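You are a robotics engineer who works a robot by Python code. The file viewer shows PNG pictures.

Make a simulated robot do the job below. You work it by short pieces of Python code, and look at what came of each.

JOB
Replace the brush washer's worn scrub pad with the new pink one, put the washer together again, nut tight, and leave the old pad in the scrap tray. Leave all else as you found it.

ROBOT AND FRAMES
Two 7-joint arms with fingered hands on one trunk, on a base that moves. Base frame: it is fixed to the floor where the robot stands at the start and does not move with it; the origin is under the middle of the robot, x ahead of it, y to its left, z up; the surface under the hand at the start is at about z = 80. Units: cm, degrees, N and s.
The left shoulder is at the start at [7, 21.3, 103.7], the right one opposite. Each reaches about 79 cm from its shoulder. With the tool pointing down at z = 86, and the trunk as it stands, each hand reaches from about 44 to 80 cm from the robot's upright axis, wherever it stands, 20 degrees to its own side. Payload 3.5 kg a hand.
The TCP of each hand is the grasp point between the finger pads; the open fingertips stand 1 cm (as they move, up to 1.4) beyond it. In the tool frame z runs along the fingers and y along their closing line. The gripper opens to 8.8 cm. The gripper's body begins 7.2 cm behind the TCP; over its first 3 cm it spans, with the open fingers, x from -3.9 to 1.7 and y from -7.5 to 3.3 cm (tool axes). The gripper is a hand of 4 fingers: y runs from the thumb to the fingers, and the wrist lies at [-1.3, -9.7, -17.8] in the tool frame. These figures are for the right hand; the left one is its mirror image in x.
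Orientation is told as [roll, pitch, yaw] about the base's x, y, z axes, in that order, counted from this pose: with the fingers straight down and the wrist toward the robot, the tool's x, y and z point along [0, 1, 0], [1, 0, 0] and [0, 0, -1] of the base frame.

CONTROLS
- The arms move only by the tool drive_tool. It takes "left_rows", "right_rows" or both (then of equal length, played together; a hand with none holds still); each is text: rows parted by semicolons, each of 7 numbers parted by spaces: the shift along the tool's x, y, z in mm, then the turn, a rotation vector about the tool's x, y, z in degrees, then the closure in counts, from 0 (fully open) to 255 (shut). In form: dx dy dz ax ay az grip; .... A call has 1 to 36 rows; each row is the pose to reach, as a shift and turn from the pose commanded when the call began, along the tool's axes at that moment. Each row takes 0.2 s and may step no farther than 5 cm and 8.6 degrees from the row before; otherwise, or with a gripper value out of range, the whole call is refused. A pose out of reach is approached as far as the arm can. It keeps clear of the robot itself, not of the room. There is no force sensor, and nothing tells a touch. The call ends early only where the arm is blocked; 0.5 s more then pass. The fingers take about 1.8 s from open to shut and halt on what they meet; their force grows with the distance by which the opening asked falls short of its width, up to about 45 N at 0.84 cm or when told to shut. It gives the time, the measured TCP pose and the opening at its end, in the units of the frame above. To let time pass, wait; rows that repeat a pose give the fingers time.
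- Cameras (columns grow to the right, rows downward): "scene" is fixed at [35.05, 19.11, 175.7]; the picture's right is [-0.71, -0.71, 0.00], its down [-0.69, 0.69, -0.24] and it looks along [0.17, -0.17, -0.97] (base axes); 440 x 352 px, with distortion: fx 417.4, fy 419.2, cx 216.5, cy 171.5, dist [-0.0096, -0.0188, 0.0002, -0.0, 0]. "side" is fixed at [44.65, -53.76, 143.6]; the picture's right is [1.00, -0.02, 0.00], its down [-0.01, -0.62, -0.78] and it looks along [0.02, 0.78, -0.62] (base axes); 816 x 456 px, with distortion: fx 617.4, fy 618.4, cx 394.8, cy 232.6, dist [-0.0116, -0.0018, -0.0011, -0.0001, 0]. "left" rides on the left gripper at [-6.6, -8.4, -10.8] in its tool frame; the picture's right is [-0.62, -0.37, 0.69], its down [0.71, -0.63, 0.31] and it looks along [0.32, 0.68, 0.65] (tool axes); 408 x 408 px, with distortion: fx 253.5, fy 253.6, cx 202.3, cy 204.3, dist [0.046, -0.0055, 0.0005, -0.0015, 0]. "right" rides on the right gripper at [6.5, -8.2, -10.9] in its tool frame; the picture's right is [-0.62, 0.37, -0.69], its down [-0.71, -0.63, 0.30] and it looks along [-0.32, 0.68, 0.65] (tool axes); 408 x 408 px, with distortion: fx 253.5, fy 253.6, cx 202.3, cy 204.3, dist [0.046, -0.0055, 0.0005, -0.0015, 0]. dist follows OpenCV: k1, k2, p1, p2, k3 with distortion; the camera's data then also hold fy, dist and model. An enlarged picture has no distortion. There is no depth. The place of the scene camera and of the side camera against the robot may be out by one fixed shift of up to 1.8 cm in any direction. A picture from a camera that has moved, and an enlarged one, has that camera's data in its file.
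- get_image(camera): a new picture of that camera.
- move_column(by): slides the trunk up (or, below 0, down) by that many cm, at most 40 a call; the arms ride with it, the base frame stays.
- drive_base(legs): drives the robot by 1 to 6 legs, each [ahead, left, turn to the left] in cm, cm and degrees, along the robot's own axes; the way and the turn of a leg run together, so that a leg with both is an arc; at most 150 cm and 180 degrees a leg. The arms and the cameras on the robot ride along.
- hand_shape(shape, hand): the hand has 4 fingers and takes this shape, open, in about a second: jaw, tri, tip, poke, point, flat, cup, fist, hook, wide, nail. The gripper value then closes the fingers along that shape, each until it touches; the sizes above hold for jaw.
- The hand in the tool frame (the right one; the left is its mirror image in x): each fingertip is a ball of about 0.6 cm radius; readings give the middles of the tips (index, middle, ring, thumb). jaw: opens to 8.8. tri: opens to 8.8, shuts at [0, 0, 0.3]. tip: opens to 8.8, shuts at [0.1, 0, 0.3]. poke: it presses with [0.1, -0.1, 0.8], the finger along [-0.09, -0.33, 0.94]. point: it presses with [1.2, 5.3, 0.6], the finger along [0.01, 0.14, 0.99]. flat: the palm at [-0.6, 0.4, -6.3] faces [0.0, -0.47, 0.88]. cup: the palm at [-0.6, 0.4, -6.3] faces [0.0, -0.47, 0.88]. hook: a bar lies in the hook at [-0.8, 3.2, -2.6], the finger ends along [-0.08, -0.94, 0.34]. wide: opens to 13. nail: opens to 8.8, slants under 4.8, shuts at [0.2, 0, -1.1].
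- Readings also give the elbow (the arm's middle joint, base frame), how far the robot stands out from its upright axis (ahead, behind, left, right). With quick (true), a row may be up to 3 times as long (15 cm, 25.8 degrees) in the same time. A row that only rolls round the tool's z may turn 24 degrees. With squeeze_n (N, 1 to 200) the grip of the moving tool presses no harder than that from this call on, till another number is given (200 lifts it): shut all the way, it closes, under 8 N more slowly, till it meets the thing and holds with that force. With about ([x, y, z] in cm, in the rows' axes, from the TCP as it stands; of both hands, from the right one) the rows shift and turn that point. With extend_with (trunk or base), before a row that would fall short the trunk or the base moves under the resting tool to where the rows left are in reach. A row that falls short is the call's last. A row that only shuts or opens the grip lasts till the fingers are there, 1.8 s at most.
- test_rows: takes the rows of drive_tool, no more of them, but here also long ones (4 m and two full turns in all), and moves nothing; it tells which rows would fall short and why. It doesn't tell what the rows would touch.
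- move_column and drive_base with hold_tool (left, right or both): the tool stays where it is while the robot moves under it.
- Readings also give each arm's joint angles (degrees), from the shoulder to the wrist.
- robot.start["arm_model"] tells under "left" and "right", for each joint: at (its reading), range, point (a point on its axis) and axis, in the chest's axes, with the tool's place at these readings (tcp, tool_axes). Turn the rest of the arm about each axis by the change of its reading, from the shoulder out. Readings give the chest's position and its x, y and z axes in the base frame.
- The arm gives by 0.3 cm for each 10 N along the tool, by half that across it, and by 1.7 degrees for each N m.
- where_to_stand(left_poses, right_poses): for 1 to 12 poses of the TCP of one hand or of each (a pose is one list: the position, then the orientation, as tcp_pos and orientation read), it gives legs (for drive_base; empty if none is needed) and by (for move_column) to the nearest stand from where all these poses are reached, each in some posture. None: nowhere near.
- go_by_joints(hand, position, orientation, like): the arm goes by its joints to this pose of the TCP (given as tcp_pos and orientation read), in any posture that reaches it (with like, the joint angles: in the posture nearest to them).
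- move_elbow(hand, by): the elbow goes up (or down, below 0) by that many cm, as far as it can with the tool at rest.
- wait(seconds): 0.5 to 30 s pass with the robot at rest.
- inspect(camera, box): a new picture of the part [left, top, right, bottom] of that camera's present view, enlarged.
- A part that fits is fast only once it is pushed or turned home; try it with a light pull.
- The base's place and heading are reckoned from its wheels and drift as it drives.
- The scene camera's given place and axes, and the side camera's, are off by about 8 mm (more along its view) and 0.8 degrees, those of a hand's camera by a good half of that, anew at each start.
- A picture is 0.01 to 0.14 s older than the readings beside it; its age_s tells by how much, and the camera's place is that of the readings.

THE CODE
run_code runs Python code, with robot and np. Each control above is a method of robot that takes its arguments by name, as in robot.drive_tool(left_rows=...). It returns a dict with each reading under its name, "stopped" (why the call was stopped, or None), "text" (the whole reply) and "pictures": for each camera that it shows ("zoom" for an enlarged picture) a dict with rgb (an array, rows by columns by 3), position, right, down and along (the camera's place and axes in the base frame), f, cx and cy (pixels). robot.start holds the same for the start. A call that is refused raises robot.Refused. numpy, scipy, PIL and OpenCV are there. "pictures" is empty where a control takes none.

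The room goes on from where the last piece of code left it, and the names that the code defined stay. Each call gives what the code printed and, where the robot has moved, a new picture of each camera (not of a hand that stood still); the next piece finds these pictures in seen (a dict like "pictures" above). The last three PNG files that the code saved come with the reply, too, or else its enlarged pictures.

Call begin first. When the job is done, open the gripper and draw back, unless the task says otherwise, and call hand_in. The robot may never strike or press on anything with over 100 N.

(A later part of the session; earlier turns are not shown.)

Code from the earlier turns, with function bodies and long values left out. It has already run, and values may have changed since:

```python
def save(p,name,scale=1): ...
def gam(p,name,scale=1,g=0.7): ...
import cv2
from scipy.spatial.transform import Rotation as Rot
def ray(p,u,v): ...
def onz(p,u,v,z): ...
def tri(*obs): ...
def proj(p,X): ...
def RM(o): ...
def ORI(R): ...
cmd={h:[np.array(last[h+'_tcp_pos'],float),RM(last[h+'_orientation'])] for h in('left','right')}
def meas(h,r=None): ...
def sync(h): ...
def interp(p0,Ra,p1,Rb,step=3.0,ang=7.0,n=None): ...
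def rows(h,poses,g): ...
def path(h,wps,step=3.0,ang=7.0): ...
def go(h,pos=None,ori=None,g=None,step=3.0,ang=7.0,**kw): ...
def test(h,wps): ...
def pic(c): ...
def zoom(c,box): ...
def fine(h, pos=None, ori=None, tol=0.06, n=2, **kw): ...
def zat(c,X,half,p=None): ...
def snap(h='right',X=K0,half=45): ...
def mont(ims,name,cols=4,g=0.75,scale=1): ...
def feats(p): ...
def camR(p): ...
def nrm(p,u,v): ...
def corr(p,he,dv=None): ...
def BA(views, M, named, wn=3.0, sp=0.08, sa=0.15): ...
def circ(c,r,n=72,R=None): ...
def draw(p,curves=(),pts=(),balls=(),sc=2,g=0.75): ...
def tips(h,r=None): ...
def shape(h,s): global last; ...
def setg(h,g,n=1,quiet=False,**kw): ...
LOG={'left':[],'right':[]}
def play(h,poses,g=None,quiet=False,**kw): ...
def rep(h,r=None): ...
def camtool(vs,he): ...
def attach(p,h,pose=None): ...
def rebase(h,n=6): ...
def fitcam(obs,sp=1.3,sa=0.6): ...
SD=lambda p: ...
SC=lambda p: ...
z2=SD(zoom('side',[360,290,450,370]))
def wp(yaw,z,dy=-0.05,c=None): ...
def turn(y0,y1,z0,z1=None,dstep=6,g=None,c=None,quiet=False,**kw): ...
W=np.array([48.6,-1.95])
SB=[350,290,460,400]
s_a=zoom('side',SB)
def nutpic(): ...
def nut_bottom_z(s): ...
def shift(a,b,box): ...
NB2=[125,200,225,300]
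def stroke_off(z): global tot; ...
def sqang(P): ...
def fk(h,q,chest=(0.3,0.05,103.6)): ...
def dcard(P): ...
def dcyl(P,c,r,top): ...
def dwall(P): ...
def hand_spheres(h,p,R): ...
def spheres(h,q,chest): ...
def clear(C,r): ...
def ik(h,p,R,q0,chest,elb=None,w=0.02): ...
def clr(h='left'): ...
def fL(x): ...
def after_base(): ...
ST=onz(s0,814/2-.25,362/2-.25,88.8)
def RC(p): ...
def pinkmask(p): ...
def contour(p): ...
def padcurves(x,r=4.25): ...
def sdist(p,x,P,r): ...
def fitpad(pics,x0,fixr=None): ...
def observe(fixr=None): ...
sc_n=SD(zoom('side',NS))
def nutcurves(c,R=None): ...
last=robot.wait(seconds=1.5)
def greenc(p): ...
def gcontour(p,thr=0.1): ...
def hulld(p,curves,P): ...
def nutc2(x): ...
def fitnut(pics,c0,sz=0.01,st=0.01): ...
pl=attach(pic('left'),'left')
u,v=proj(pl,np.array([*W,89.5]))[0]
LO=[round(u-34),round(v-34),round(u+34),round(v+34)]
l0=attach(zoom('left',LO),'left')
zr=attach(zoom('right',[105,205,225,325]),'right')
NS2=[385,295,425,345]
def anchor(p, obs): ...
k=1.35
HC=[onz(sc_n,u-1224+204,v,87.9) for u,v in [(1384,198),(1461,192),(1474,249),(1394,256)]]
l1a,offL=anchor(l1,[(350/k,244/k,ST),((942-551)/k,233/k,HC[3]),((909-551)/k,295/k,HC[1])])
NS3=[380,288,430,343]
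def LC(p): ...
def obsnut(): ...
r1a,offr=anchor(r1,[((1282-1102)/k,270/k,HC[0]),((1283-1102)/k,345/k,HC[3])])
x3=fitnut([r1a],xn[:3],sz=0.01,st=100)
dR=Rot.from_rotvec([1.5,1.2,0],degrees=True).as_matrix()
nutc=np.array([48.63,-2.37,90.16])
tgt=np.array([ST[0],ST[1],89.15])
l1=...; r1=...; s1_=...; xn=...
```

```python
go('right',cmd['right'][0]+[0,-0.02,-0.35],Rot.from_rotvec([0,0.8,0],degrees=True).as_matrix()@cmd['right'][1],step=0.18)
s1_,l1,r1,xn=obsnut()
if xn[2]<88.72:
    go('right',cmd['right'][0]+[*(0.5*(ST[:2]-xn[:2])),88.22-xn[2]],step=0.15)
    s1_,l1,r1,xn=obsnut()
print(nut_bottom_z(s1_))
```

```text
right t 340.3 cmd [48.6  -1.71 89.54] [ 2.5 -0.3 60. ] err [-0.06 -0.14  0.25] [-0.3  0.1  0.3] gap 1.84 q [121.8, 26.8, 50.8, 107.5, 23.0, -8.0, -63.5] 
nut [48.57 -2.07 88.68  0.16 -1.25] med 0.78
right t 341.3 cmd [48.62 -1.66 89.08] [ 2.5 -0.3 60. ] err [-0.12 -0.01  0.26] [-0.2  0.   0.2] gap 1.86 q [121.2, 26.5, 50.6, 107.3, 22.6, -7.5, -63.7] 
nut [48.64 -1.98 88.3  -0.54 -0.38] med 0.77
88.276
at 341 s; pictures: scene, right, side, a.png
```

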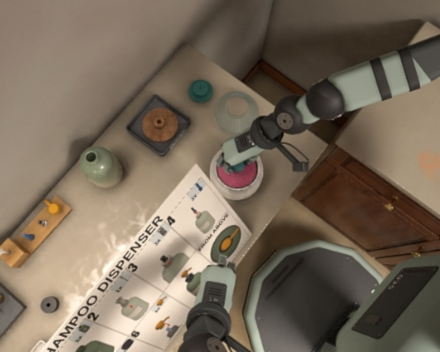

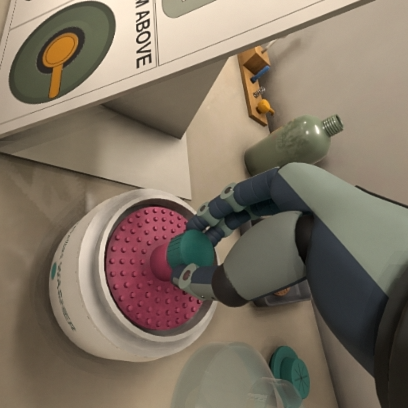

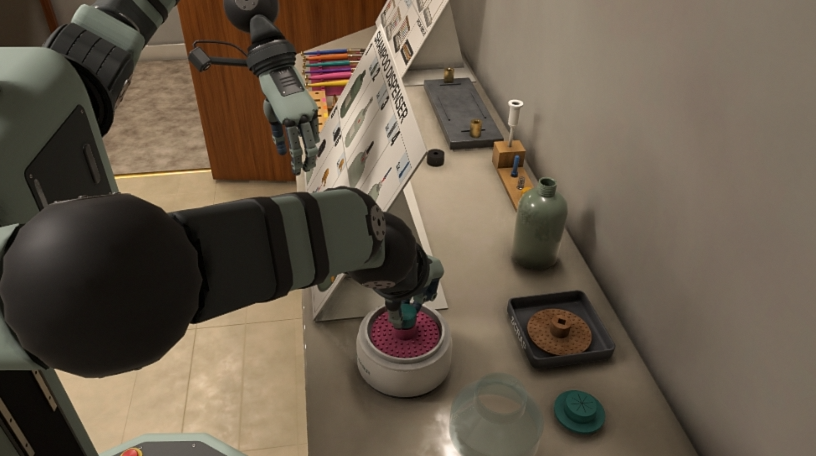

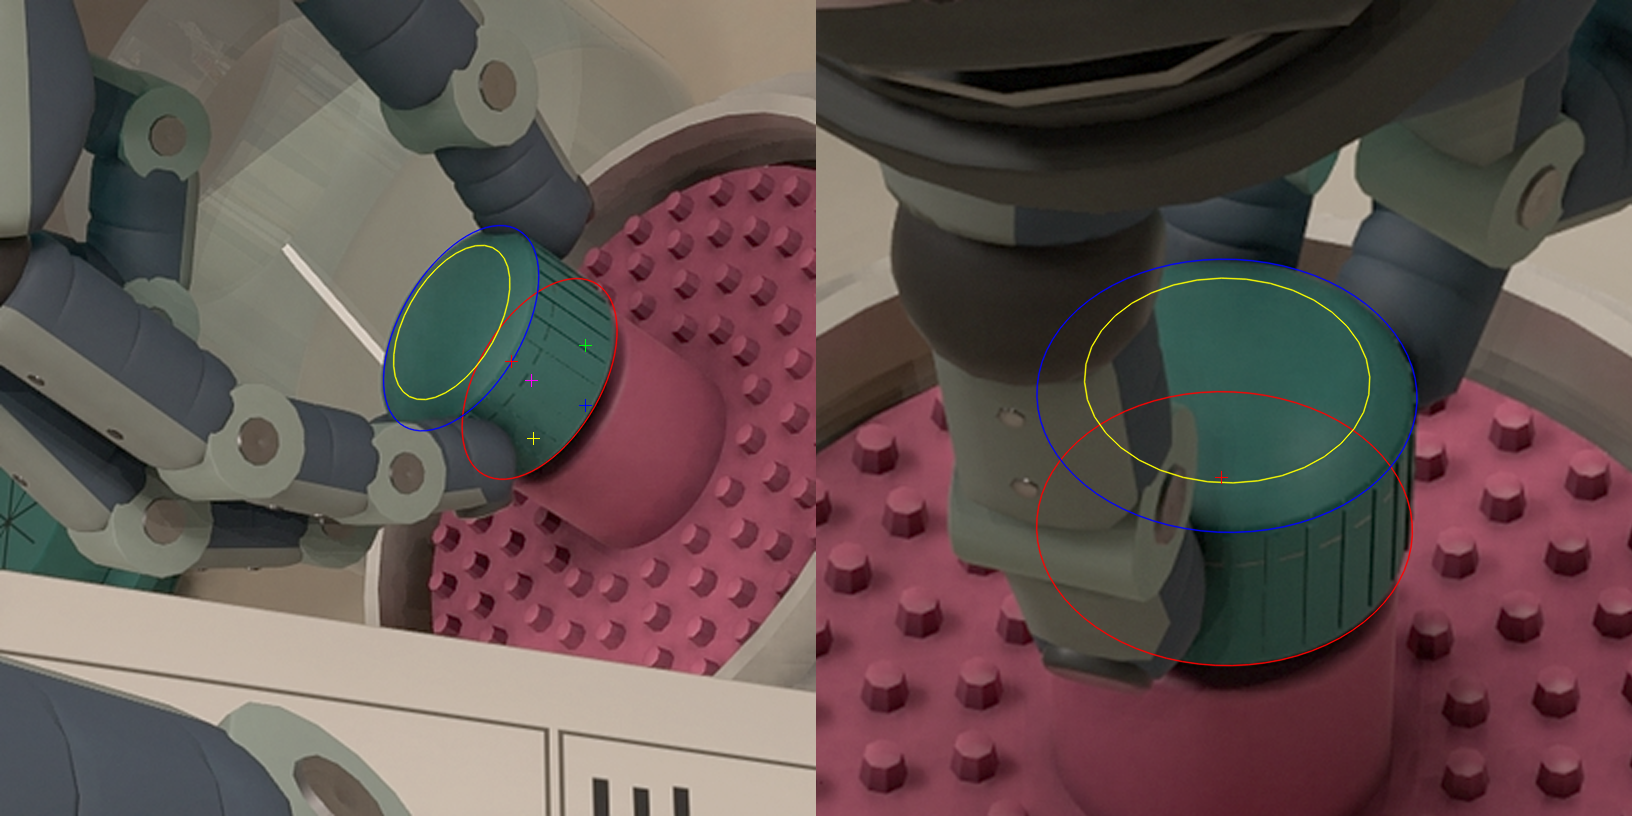

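```python
def spin(deg,dz=0,dstep=6,c=None,**kw):
    p,R=cmd['right'];c=np.array([*(W if c is None else c),0]);n=int(np.ceil(abs(deg)/dstep));P=[]
    for k in range(1,n+1):
        Q=Rot.from_rotvec([0,0,deg*k/n],degrees=True).as_matrix();P.append((c+Q@(p-c)+[0,0,dz*k/n],Q@R))
    return play('right',P,**kw)
W=np.array([48.64,-1.95])
go('right',cmd['right'][0]+[0,0,-0.1])
spin(55,0,dstep=6)
spin(-105,-0.06,dstep=5)
s1_=nutpic();print('bottom',nut_bottom_z(s1_),last['right_fingertips'])
a=zoom('right',NB2)
go('right',cmd['right'][0]+[0,0,0.45],step=0.25)
b=zoom('right',NB2);s2_=nutpic();print('lift test bottom',nut_bottom_z(s2_),'nut',shift(a,b,(175,120,260,200)),'pad',shift(a,b,(30,40,120,200)))
go('right',cmd['right'][0]+[0,0,-0.45],step=0.25)
mont([a,b,s1_['rgb'][20:428,204:612],s2_['rgb'][20:428,204:612]],'a.png')
```

```text
right t 341.9 cmd [48.62 -1.66 88.98] [ 2.5 -0.3 60. ] err [-0.04  0.06  0.22] [-0.3  0.1  0.2] gap 1.84 q [121.1, 26.3, 50.6, 107.2, 22.6, -7.4, -63.7] 
right t 344.4 cmd [48.39 -1.8  88.98] [  2.5  -0.3 115. ] err [-0.39 -0.19  0.05] [-0.6  0.2  0. ] gap 1.83 q [117.6, 13.8, 42.1, 82.0, 11.5, -54.9, -106.8] 
right t 349.1 cmd [48.85 -1.75 88.92] [ 2.5 -0.3 10. ] err [-0.3   0.59  0.11] [ 0.1 -0.1  0.8] gap 1.87 q [123.9, 12.8, 55.8, 114.9, 49.9, 17.7, -0.8] 
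bottom 88.256 [[0.73, 0.98, 0.35], [-0.7, 1.63, 0.27], [-2.04, -0.37, -5.46], [0.1, -1.78, 0.22]]
right t 349.8 cmd [48.85 -1.75 89.37] [ 2.5 -0.3 10. ] err [-0.22  0.52 -0.38] [-0.   0.1  0.9] gap 1.88 q [124.2, 12.8, 55.8, 115.0, 50.0, 17.2, -0.8] 
lift test bottom 88.256 nut (-4, -1, 0.94) pad (-4, 0, 0.99)
right t 350.6 cmd [48.85 -1.75 88.92] [ 2.5 -0.3 10. ] err [-0.26  0.61  0.07] [ 0.3 -0.2  0.7] gap 1.89 q [124.0, 12.7, 55.7, 114.9, 49.9, 17.6, -0.8]
at 351 s; pictures: scene, right, side, a.png
```

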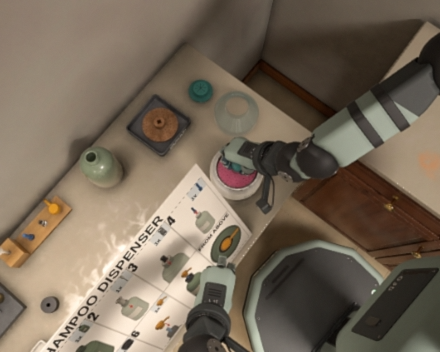

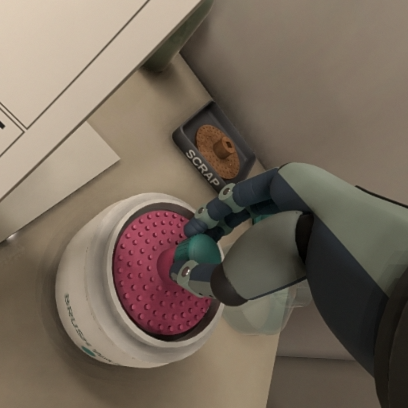

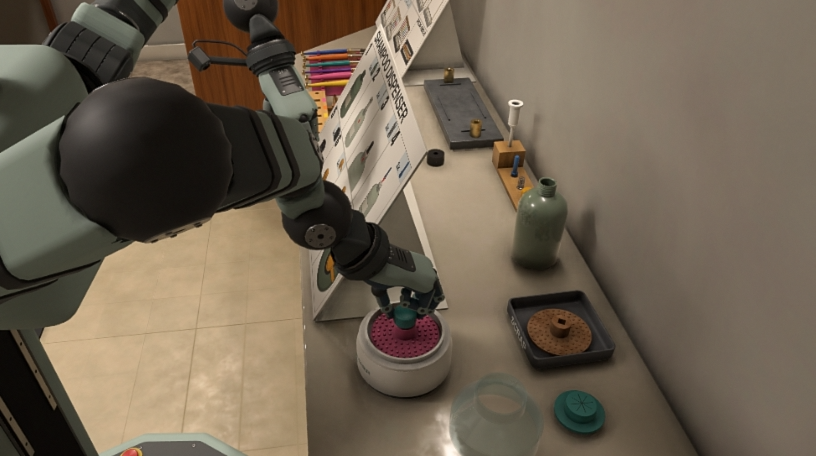

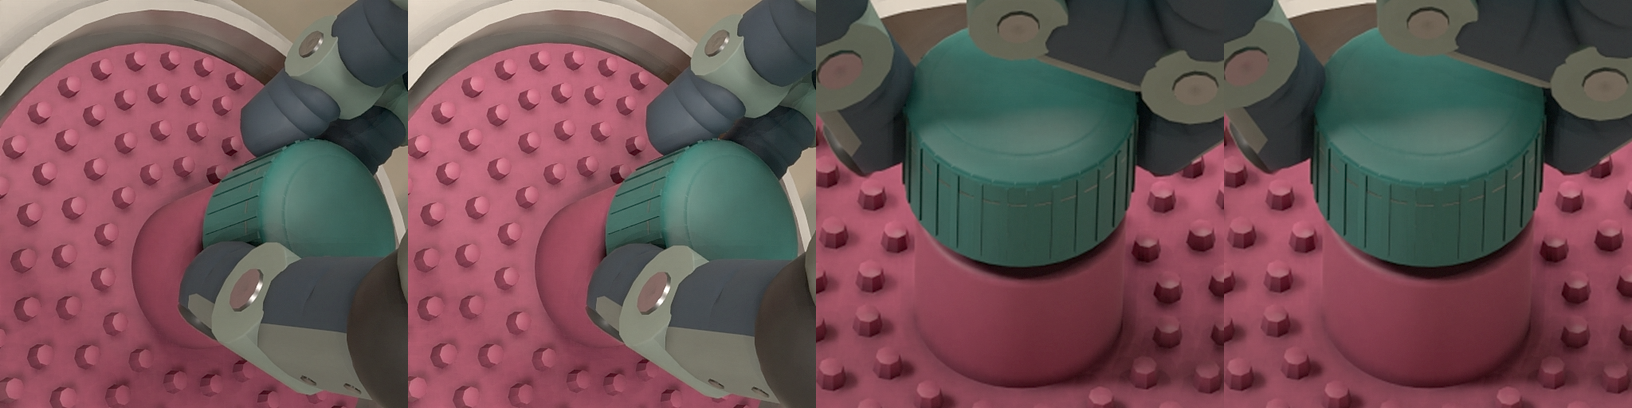

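```python
setg('right',135,n=2);rep('right')
go('right',*wp(10,89.2))
s1_,l1,r1,xn=obsnut();print(nut_bottom_z(s1_))
x3=fitnut([r1],(*W,88.25))
mont([draw(r1,nutc2(x3),sc=2)],'b.png',g=1)
s_now=zoom('side',SB);print('text shift',shift(s_a,s_now,(215,270,270,355)))
```

```text
135 gap 4.21 [[0.66, 2.73, 0.27], [-0.84, 2.71, 0.32], [-2.14, -0.63, -4.72], [0.03, -2.87, 0.18]] [49.03, -1.67, 89.1] [2.4, -0.6, 10.2]
right t 352.2 cmd [48.85 -1.75 88.92] [ 2.5 -0.3 10. ] err [0.18 0.08 0.18] [-0.  -0.3  0.2] gap 4.21 q [124.1, 12.9, 55.6, 114.6, 50.2, 17.4, -0.8] 
right t 352.9 cmd [48.59 -1.96 89.2 ] [ 0.  0. 10.] err [0.05 0.27 0.06] [-0.  -0.3  0.2] gap 4.21 q [125.1, 10.9, 55.7, 114.5, 52.5, 16.3, 0.3] 
nut [48.66 -1.98 88.31  0.84 -2.34] med 0.65
88.244
nut [48.46 -2.07 88.25 -0.    0.  ] med 0.89
text shift (0, 0, 0.98)
at 353 s; pictures: scene, right, side, a.png, b.png
```

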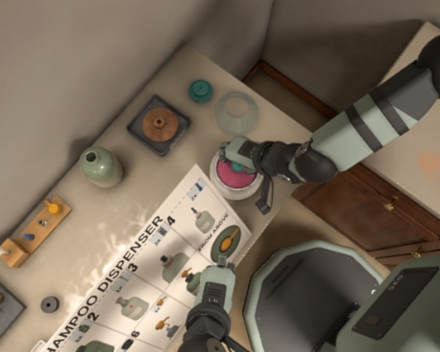

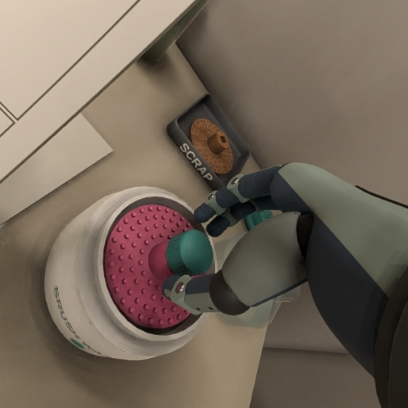

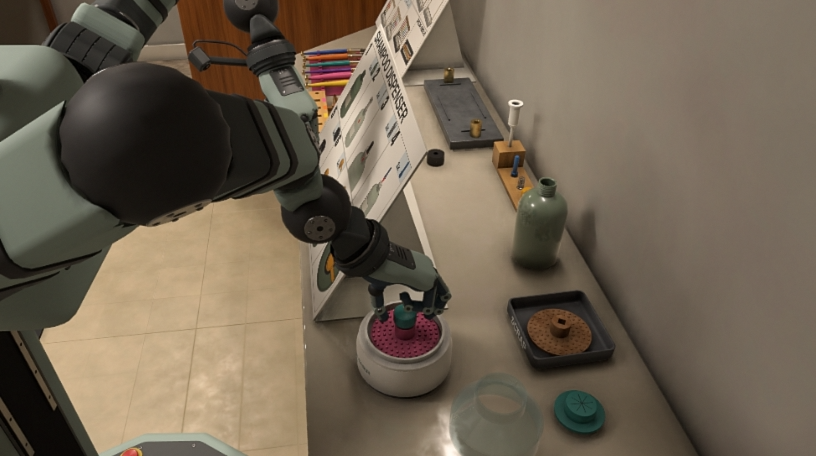

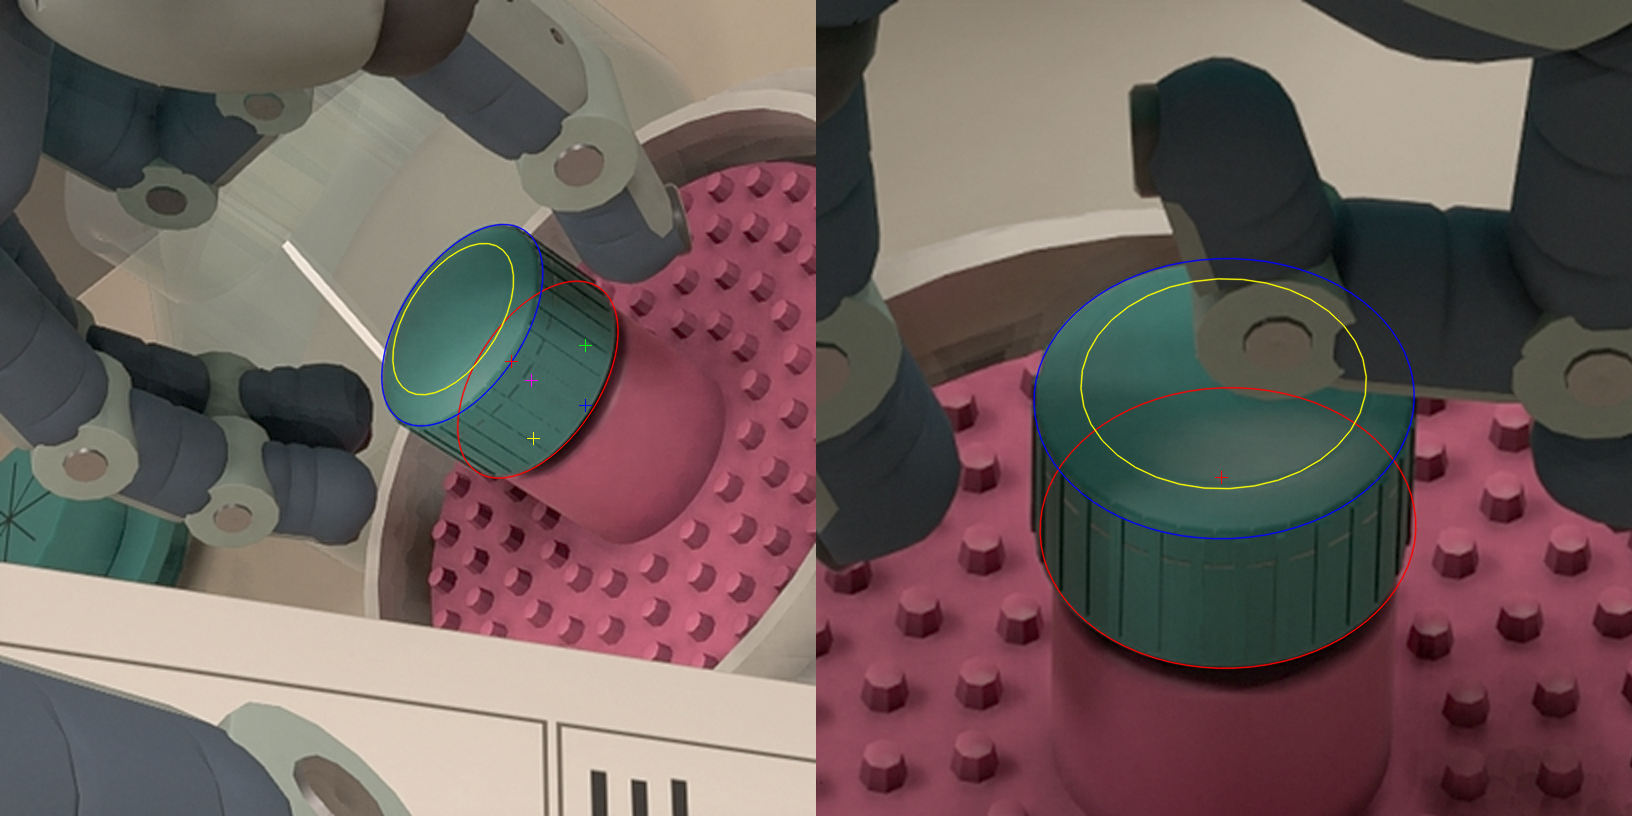

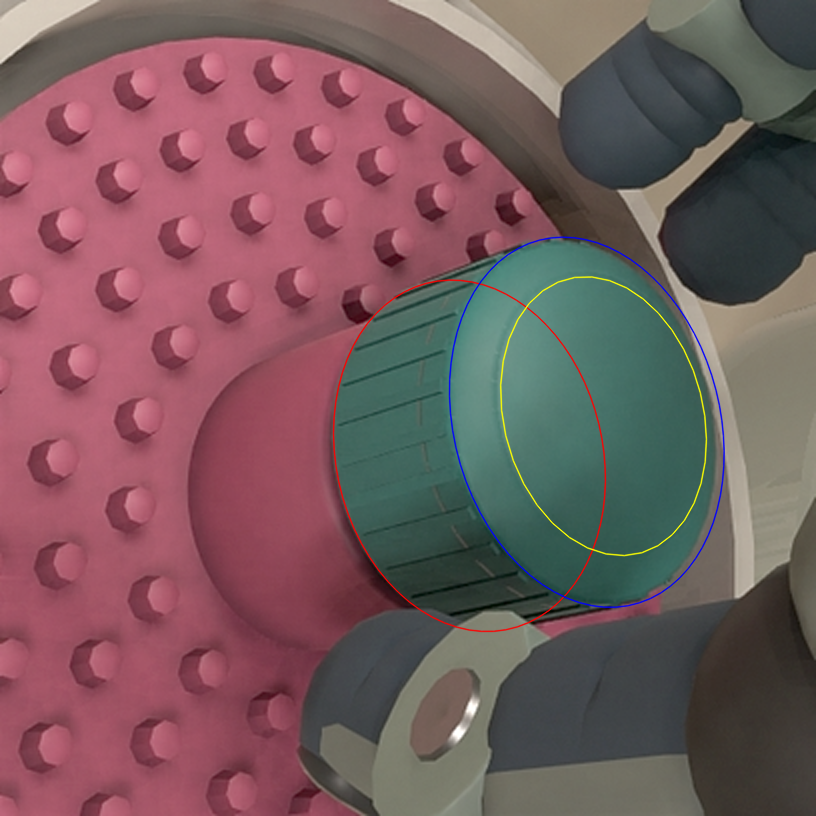

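```python
Wm=np.array([48.6,-1.95]);Wc=np.array([48.55,-2.04]);W=Wm
def stroke_on(z,sq=10,y0=120,y1=10):
    turn(ORI(cmd['right'][1])[2],y0,z,dstep=12,c=Wc,quiet=True)
    setg('right',255,squeeze_n=sq,quiet=True)
    turn(y0,y1,z,z-0.03,dstep=7,c=Wc,quiet=True)
    e=LOG['right'][-1];ft=last['right_fingertips'];b=zoom('right',NB2)
    setg('right',135,n=1,quiet=True)
    s=nutpic();h=nut_bottom_z(s);sh=shift(s_a,zoom('side',SB),(215,270,270,355))
    print('bottom',h,'err',e[:3],'tips',ft[0],ft[1],ft[3],'washer',sh)
    return h,b,sh
zn=89.2;ims=[];hs=[88.25]
for k in range(4):
    h,b,sh=stroke_on(zn);ims.append(b);hs.append(h);zn=h+0.98
    if hs[-2]-h<0.008 or abs(sh[0])>2: break
mont(ims,'a.png')
```

```text
bottom 88.232 err [-0.08  0.21  0.06] tips [0.83, 1.83, 0.32] [-0.65, 1.77, 0.33] [0.2, -1.57, 0.22] washer (0, 0, 0.98)
bottom 88.2 err [ 0.01  0.34 -0.05] tips [0.77, 1.57, 0.26] [-0.65, 1.63, 0.34] [-0.08, -1.76, 0.28] washer (0, 0, 0.99)
bottom 88.168 err [-0.07  0.17  0.07] tips [0.83, 1.72, 0.31] [-0.73, 1.75, 0.31] [0.05, -1.58, 0.17] washer (0, 0, 0.99)
bottom 88.14 err [-0.07  0.26  0.1 ] tips [0.77, 1.6, 0.37] [-0.7, 1.65, 0.26] [0.08, -1.71, 0.27] washer (0, 0, 0.99)
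at 390 s; pictures: scene, side, a.png
```

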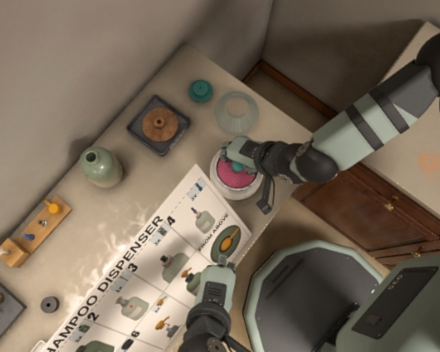

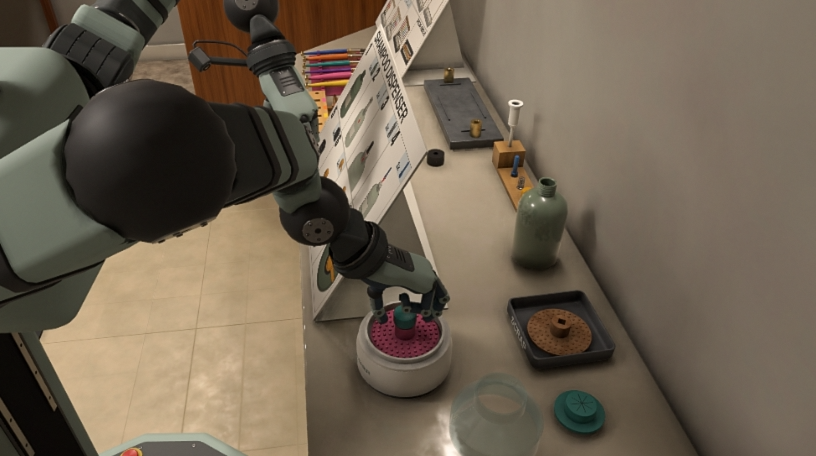

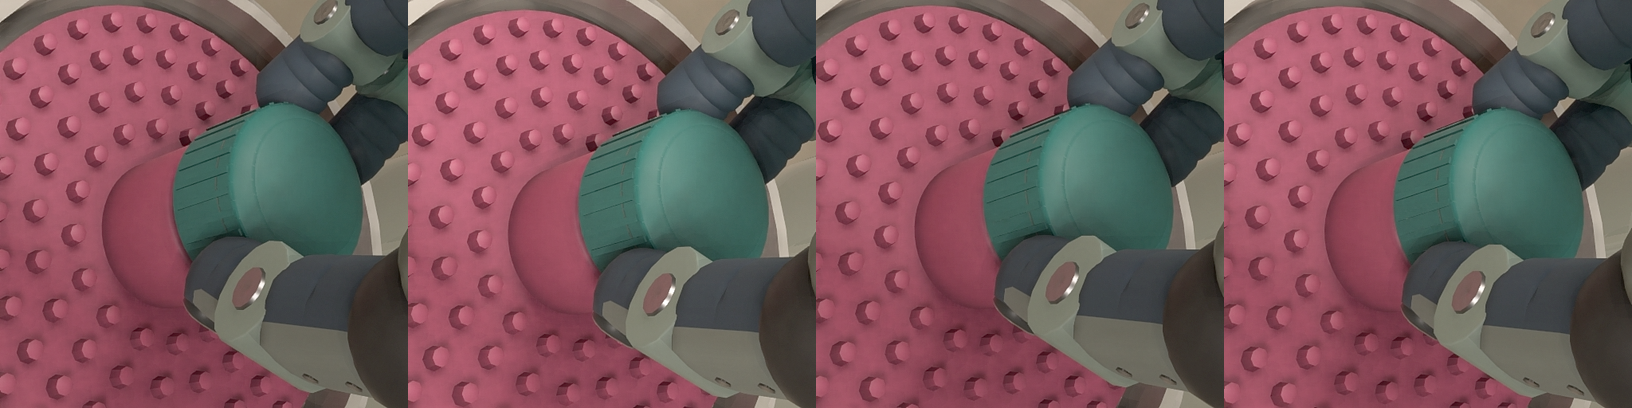

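```python
ims=[]
for k in range(8):
    h,b,sh=stroke_on(zn);ims.append(b);hs.append(h);zn=h+0.98
    if hs[-2]-h<0.008 or abs(sh[0])>2 or h<87.935: break
mont(ims[-4:],'a.png')
```

```text
bottom 88.116 err [-0.02  0.36  0.11] tips [0.72, 1.49, 0.33] [-0.68, 1.66, 0.28] [-0.03, -1.76, 0.24] washer (0, 0, 0.99)
bottom 88.088 err [-0.    0.16 -0.02] tips [0.82, 1.59, 0.32] [-0.68, 1.63, 0.27] [-0.01, -1.76, 0.19] washer (0, 0, 0.99)
bottom 88.06 err [-0.06  0.32  0.17] tips [0.81, 1.68, 0.26] [-0.69, 1.79, 0.29] [0.02, -1.66, 0.17] washer (0, 0, 0.99)
bottom 88.04 err [-0.2   0.22  0.12] tips [0.89, 1.71, 0.38] [-0.69, 1.81, 0.31] [0.13, -1.65, 0.26] washer (0, 0, 0.99)
bottom 88.012 err [-0.02  0.32  0.14] tips [0.88, 1.49, 0.47] [-0.73, 1.71, 0.36] [0.07, -1.73, 0.21] washer (0, 0, 0.99)
bottom 87.988 err [-0.11  0.29  0.08] tips [0.74, 1.6, 0.35] [-0.72, 1.73, 0.27] [0.14, -1.66, 0.19] washer (0, 0, 0.99)
bottom 87.956 err [-0.03  0.07  0.15] tips [0.8, 1.58, 0.35] [-0.71, 1.55, 0.24] [0.09, -1.72, 0.24] washer (0, 0, 0.98)
bottom 87.932 err [0.01 0.27 0.13] tips [0.73, 1.73, 0.33] [-0.67, 1.77, 0.27] [0.12, -1.73, 0.18] washer (0, 0, 0.99)
at 465 s; pictures: scene, side, a.png
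```

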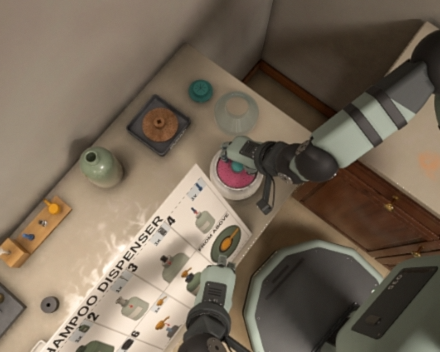

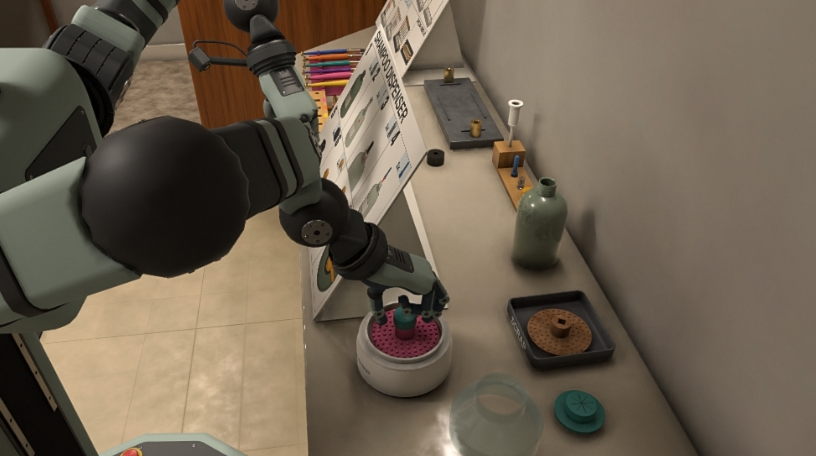

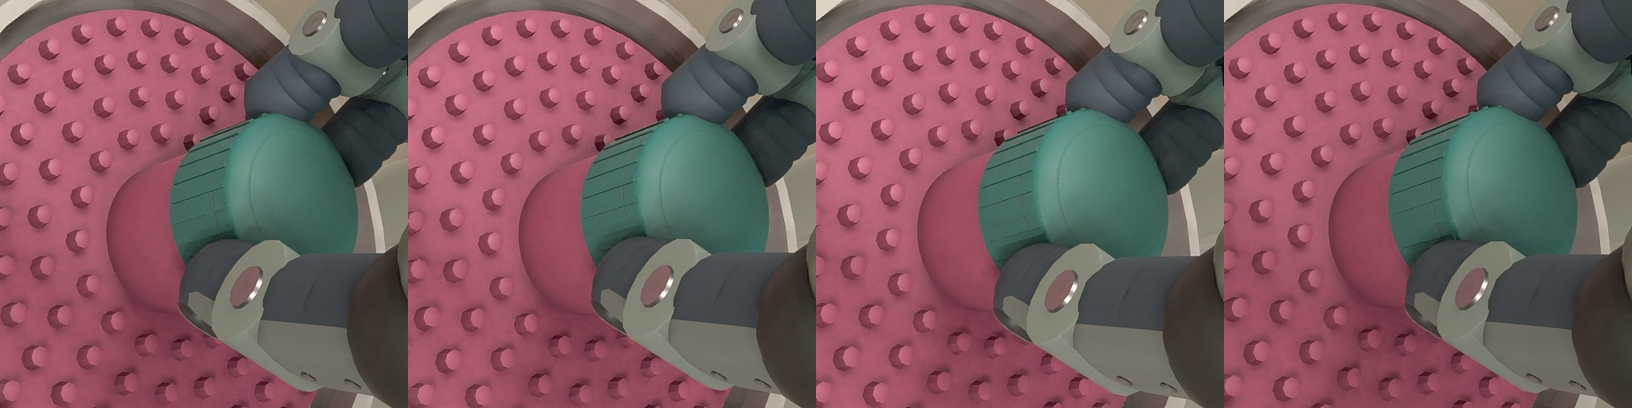

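```python
h,b,sh=stroke_on(zn);hs.append(h);zn=h+0.98
def knurl(s):
    a=np.radians(np.arange(-95,-20,0.25));z0=nut_bottom_z(s);z0=87.9 if not (87.8<z0<88.1) else z0;prof=[]
    for z in np.arange(z0+0.35,z0+0.95,0.05):
        P=np.stack([48.61+1.41*np.cos(a),-1.95+1.41*np.sin(a),np.full_like(a,z)],1);uv=proj(s,P).astype(np.float32)
        prof.append(cv2.remap(s['rgb'][...,1].astype(np.float32),uv[:,:1],uv[:,1:],cv2.INTER_LINEAR)[:,0])
    p=np.mean(prof,0);from scipy.ndimage import gaussian_filter1d as gf;from scipy.signal import find_peaks
    d=gf(p,12)-gf(p,1);pk=find_peaks(d,height=3,distance=24)[0];return np.degrees(a[pk]).round(1)
turn(10,55,zn,dstep=12,c=Wc,quiet=True)
print('open',knurl(nutpic()))
setg('right',255,squeeze_n=25)
ims=[]
y=55
for k in range(8):
    s=nutpic();ims.append(s['rgb'][20:428,204:612]);sh=shift(s_a,zoom('side',SB),(215,270,270,355))
    ft=last['right_fingertips'];print(y,'knurl',knurl(s),'washer',sh,'tips',ft[0],ft[1],ft[3],LOG['right'][-1][:3])
    if abs(sh[0])>3: break
    if k<7: turn(y,y-5,zn,dstep=2.5,c=Wc,quiet=True);y-=5
mont(ims,'a.png')
```

```text
bottom 87.92 err [-0.02  0.07  0.13] tips [0.91, 1.61, 0.29] [-0.76, 1.6, 0.33] [-0.15, -1.76, 0.14] washer (0, 0, 0.98)
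open [-79.8 -67.  -54.  -41.  -28.2]
255 gap 1.8 [[0.87, 1.74, 0.25], [-0.8, 1.6, 0.27], [-2.04, -0.55, -5.21], [-0.12, -1.49, 0.18]] [48.61, -2.2, 89.0] [-0.5, 0.0, 55.2]
55 knurl [-79.8 -67.  -54.  -41.  -28.2] washer (0, 0, 0.98) tips [0.87, 1.74, 0.25] [-0.8, 1.6, 0.27] [-0.12, -1.49, 0.18] [ 0.09 -0.12  0.1 ]
50 knurl [-80.2 -67.2 -54.5 -41.5 -28.8] washer (0, 0, 0.98) tips [0.68, 1.71, 0.32] [-0.9, 1.6, 0.32] [-0.3, -1.48, 0.2] [-0.11  0.03  0.22]
45 knurl [-82.2 -69.5 -56.5 -43.8 -30.8] washer (0, 0, 0.98) tips [0.68, 1.87, 0.34] [-0.9, 1.6, 0.32] [-0.17, -1.56, 0.16] [-0.01  0.13  0.12]
40 knurl [-85.2 -72.2 -59.3 -46.2 -33.5] washer (0, 0, 0.98) tips [0.68, 1.87, 0.34] [-0.9, 1.6, 0.32] [-0.25, -1.52, 0.12] [-0.02  0.12  0.11]
35 knurl [-72.8 -60.  -47.  -34.  -21. ] washer (0, 0, 0.98) tips [0.89, 1.68, 0.34] [-0.84, 1.5, 0.26] [-0.14, -1.44, 0.23] [0.01 0.08 0.11]
30 knurl [-76.8 -63.8 -51.  -38.  -25. ] washer (0, 0, 0.98) tips [0.48, 1.85, 0.28] [-0.89, 1.4, 0.27] [0.0, -1.54, 0.17] [0.05 0.04 0.03]
25 knurl [-76.8 -63.8 -51.  -38.  -25. ] washer (0, 0, 0.98) tips [0.63, 1.74, 0.28] [-0.89, 1.37, 0.28] [-0.1, -1.48, 0.12] [ 0.09 -0.14  0.11]
20 knurl [-78.5 -65.8 -52.8 -40.  -27.2] washer (0, 0, 0.98) tips [0.69, 1.76, 0.31] [-0.73, 1.36, 0.31] [-0.18, -1.51, 0.18] [ 0.1  -0.16  0.1 ]
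at 482 s; pictures: scene, right, side, a.png
```

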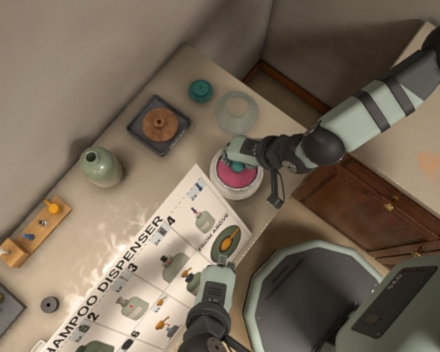

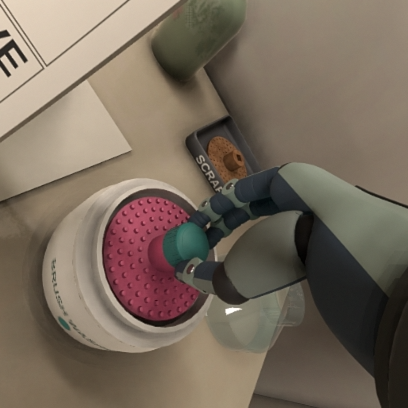

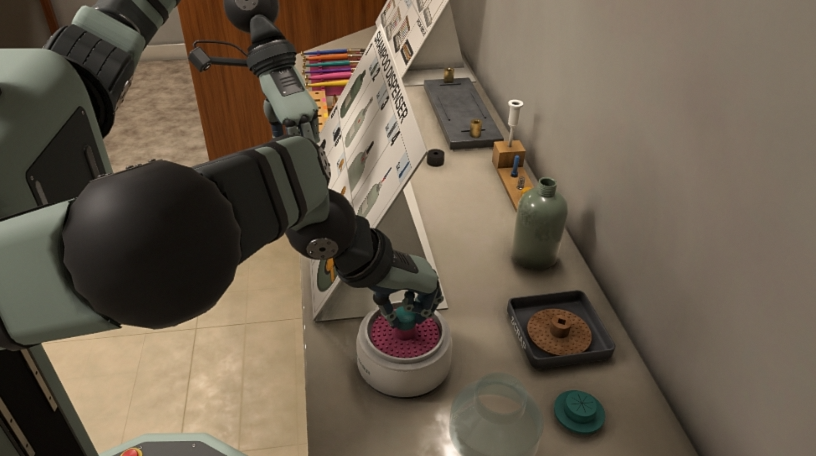

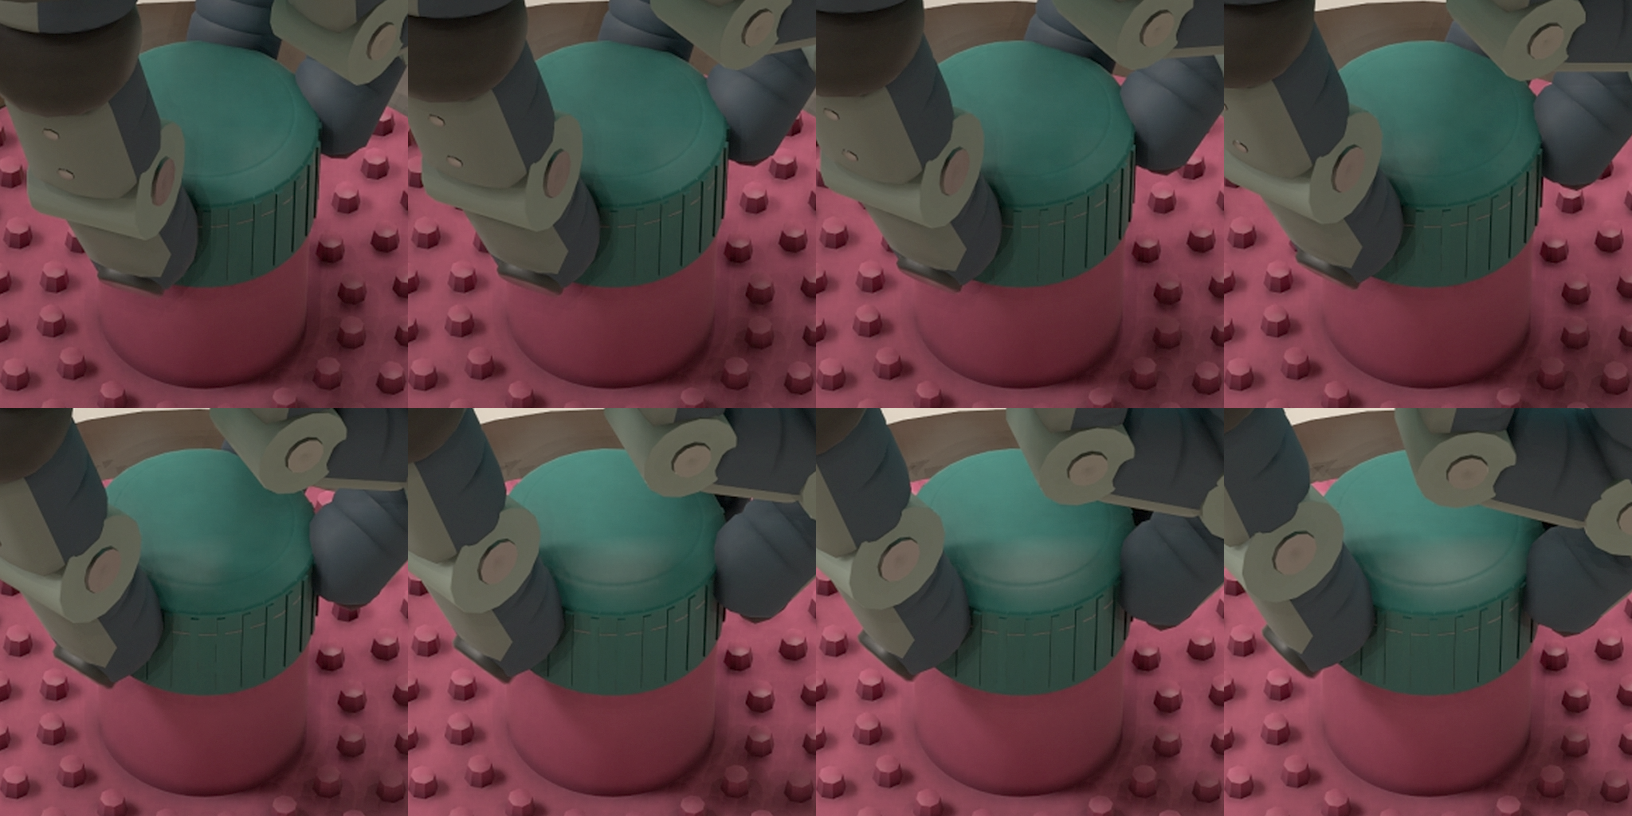

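```python
def tighten(sq,y0=58,n=9):
    setg('right',135,n=1,quiet=True)
    turn(ORI(cmd['right'][1])[2],y0,zn-0.05,dstep=12,c=Wc,quiet=True)
    s=nutpic();print('open',knurl(s),nut_bottom_z(s))
    setg('right',255,squeeze_n=sq);y=y0;ims=[]
    for k in range(n+1):
        s=nutpic();ims.append(s['rgb'][20:428,204:612]);sh=shift(s_a,zoom('side',SB),(215,270,270,355))
        ft=last['right_fingertips'];print(y,'knurl',knurl(s),'washer',sh,'tips',ft[0],ft[1],ft[3],LOG['right'][-1][:3])
        if abs(sh[0])>3: break
        if k<n: turn(y,y-5,zn-0.05,dstep=2.5,c=Wc,quiet=True);y-=5
    return ims
ims=tighten(35)
mont(ims[::3],'a.png')
```

```text
open [-78.  -65.2 -52.2 -39.5 -26.3] 87.92
255 gap 2.32 [[0.74, 1.88, 0.33], [-0.77, 1.81, 0.17], [-2.03, -0.59, -4.81], [0.0, -1.37, 0.09]] [48.41, -2.15, 88.85] [-0.3, 0.1, 57.9]
58 knurl [-78.  -65.2 -52.2 -39.5 -26.3] washer (0, 0, 0.98) tips [0.74, 1.88, 0.33] [-0.77, 1.81, 0.17] [0.0, -1.37, 0.09] [-0.11 -0.07 -0.  ]
53 knurl [-89.8 -77.8 -65.  -52.  -39.2 -26.3] washer (0, 0, 0.98) tips [1.09, 1.68, 0.41] [-0.8, 1.59, 0.21] [0.02, -1.31, 0.18] [ 0.11 -0.26 -0.  ]
48 knurl [-77.8 -65.  -52.  -39.  -26. ] washer (0, 0, 0.98) tips [1.17, 1.75, 0.42] [-0.62, 1.69, 0.29] [-0.09, -1.32, 0.25] [ 0.09 -0.23  0.04]
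43 knurl [-91.2 -77.8 -65.  -52.  -39.2 -26.3] washer (0, 0, 0.97) tips [1.02, 1.73, 0.47] [-0.41, 1.68, 0.31] [-0.21, -1.37, 0.07] [ 0.1  -0.25  0.08]
38 knurl [-78.2 -65.5 -52.5 -39.8 -26.5] washer (0, 0, 0.98) tips [0.77, 1.83, 0.41] [-0.41, 1.68, 0.31] [-0.4, -1.29, 0.18] [ 0.08 -0.23  0.1 ]
33 knurl [-78.8 -65.8 -52.8 -40.  -26.8] washer (0, 0, 0.98) tips [0.6, 1.85, 0.42] [-0.3, 1.59, 0.33] [-0.22, -1.27, 0.1] [ 0.19 -0.16  0.09]
28 knurl [-84.  -71.  -58.2 -45.2 -32.2] washer (0, 0, 0.98) tips [0.37, 1.81, 0.42] [-0.68, 1.43, 0.2] [-0.22, -1.27, 0.1] [ 0.08 -0.14  0.19]
23 knurl [-59.  -46.  -25.8] washer (0, 0, 0.98) tips [0.26, 1.97, 0.39] [-0.82, -0.14, -0.49] [-0.01, -0.98, -0.03] [ 0.02 -0.68  0.04]
18 knurl [-25.5] washer (0, 0, 0.98) tips [0.8, 1.94, 0.41] [-0.74, -0.19, -0.39] [0.0, -0.95, -0.02] [ 0.15 -0.94  0.05]
13 knurl [-49.8] washer (0, 0, 0.98) tips [0.91, 1.98, 0.37] [-0.74, -0.19, -0.39] [-0.15, -0.91, 0.12] [ 0.1  -0.92  0.08]
at 493 s; pictures: scene, right, side, a.png
```

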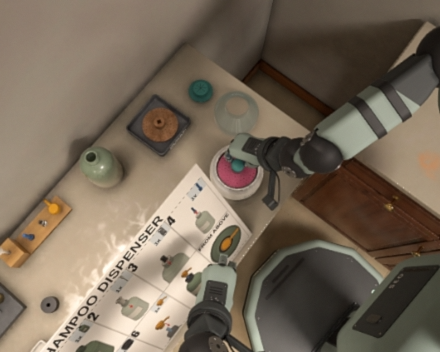

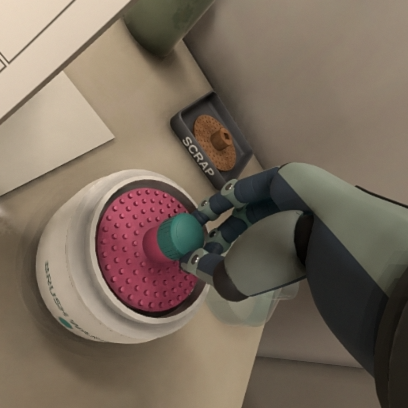

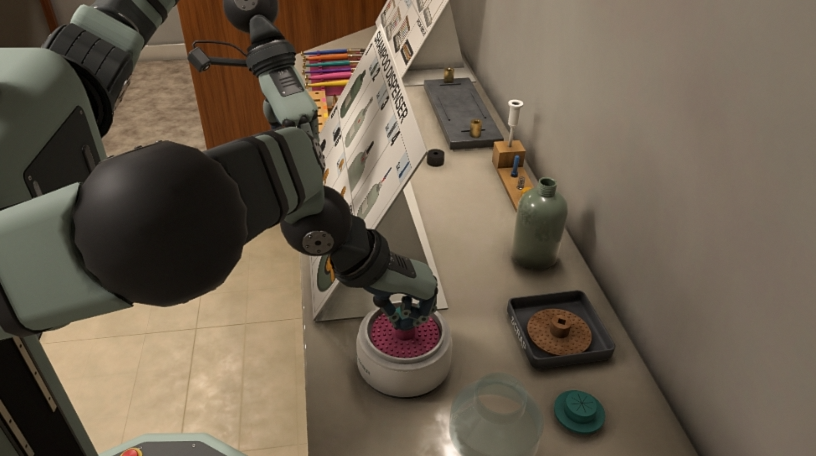

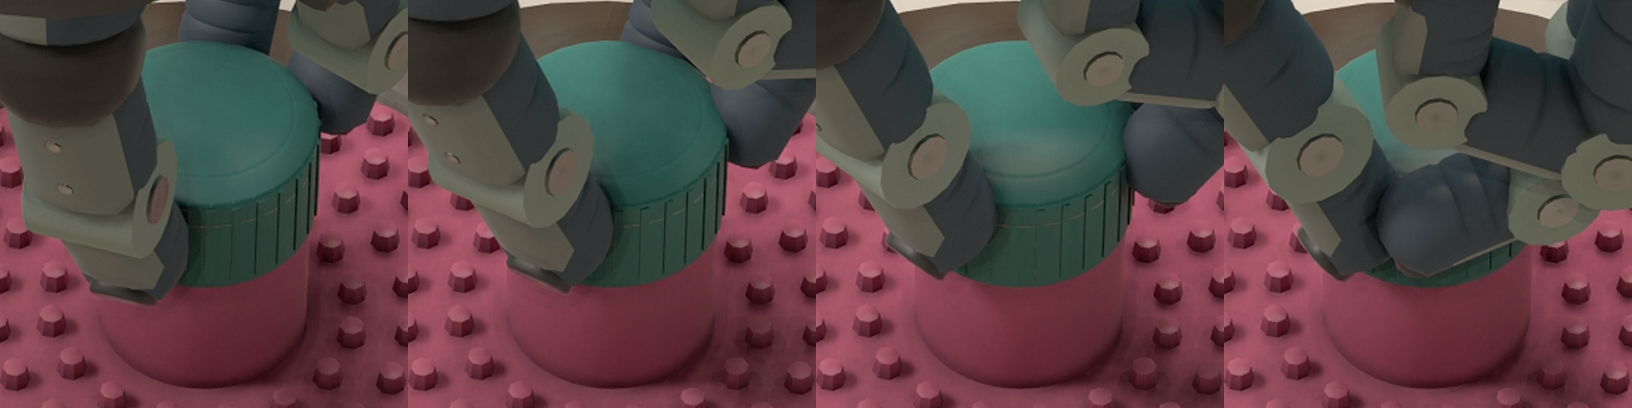

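```python
ims=tighten(35,y0=52,n=6)
setg('right',135,n=2)
go('right',*wp(30,93.5,c=Wc),step=1.2)
s=nutpic();print(knurl(s),nut_bottom_z(s))
go('right',(50,-8,97),(0,0,55))
z2n=SD(zoom('side',[360,290,450,370]))
mont([z2['rgb'][50:330,290:520],z2n['rgb'][50:330,290:520]],'a.png',scale=3);mont(ims[::2],'b.png')
```

```text
open [-71.5 -58.5 -45.8 -32.8] 87.912
255 gap 1.76 [[1.07, 1.72, 0.3], [-0.72, 1.69, 0.33], [-2.07, -0.6, -5.06], [0.06, -1.42, 0.19]] [48.33, -2.08, 89.03] [-0.1, -0.2, 52.0]
52 knurl [-71.2 -58.2 -45.5 -32.5] washer (0, 0, 0.98) tips [1.07, 1.72, 0.3] [-0.72, 1.69, 0.33] [0.06, -1.42, 0.19] [-0.19 -0.    0.18]
47 knurl [-84.2 -71.2 -58.5 -45.5 -32.5] washer (0, 0, 0.98) tips [1.11, 1.53, 0.24] [-0.72, 1.69, 0.33] [-0.09, -1.31, 0.18] [-0.18 -0.01  0.29]
42 knurl [-84.8 -71.8 -58.8 -46.  -33. ] washer (0, 0, 0.98) tips [0.65, 1.71, 0.4] [-1.43, 1.48, 0.16] [-0.36, -1.27, 0.21] [-0.21  0.08  0.11]
37 knurl [-73.  -60.  -47.2 -34.2] washer (0, 0, 0.98) tips [1.02, 1.77, 0.32] [-1.44, 1.28, 0.12] [-0.13, -1.21, 0.04] [-0.31  0.    0.09]
32 knurl [-75.8 -63.  -50.  -37.2] washer (0, 0, 0.98) tips [0.8, 1.81, 0.35] [-1.44, 1.28, 0.12] [-0.31, -1.24, 0.07] [-0.16 -0.06  0.04]
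27 knurl [-79.5 -66.5 -53.8 -40.8] washer (0, 0, 0.98) tips [0.83, 1.78, 0.36] [-1.44, 1.28, 0.12] [-0.31, -1.33, 0.08] [-0.17 -0.03  0.04]
22 knurl [-82.  -69.  -56.2 -43.2] washer (0, 0, 0.98) tips [0.63, 1.84, 0.3] [-1.44, 1.28, 0.12] [-0.37, -1.28, 0.06] [-0.15  0.09  0.04]
135 gap 4.23 [[0.7, 2.65, 0.27], [-0.78, 2.58, 0.22], [-2.05, -0.66, -4.67], [-0.13, -2.82, 0.26]] [48.6, -2.05, 89.02] [-0.4, -0.1, 22.0]
right t 506.0 cmd [48.51 -2.06 93.5 ] [ 0.  0. 30.] err [0.06 0.07 0.04] [-0.1 -0.4  0.3] gap 4.23 q [122.9, 25.0, 66.0, 114.8, 50.4, 9.4, -29.9] 
[-81.5 -68.8 -56.  -43.  -30. ] 87.912
right t 507.2 cmd [50. -8. 97.] [ 0.  0. 55.] err [0.   0.08 0.05] [-0.1 -0.1  0.3] gap 4.22 q [125.7, 39.3, 62.9, 107.9, 40.9, -13.7, -67.5]
at 507 s; pictures: scene, right, side, a.png, b.png
```

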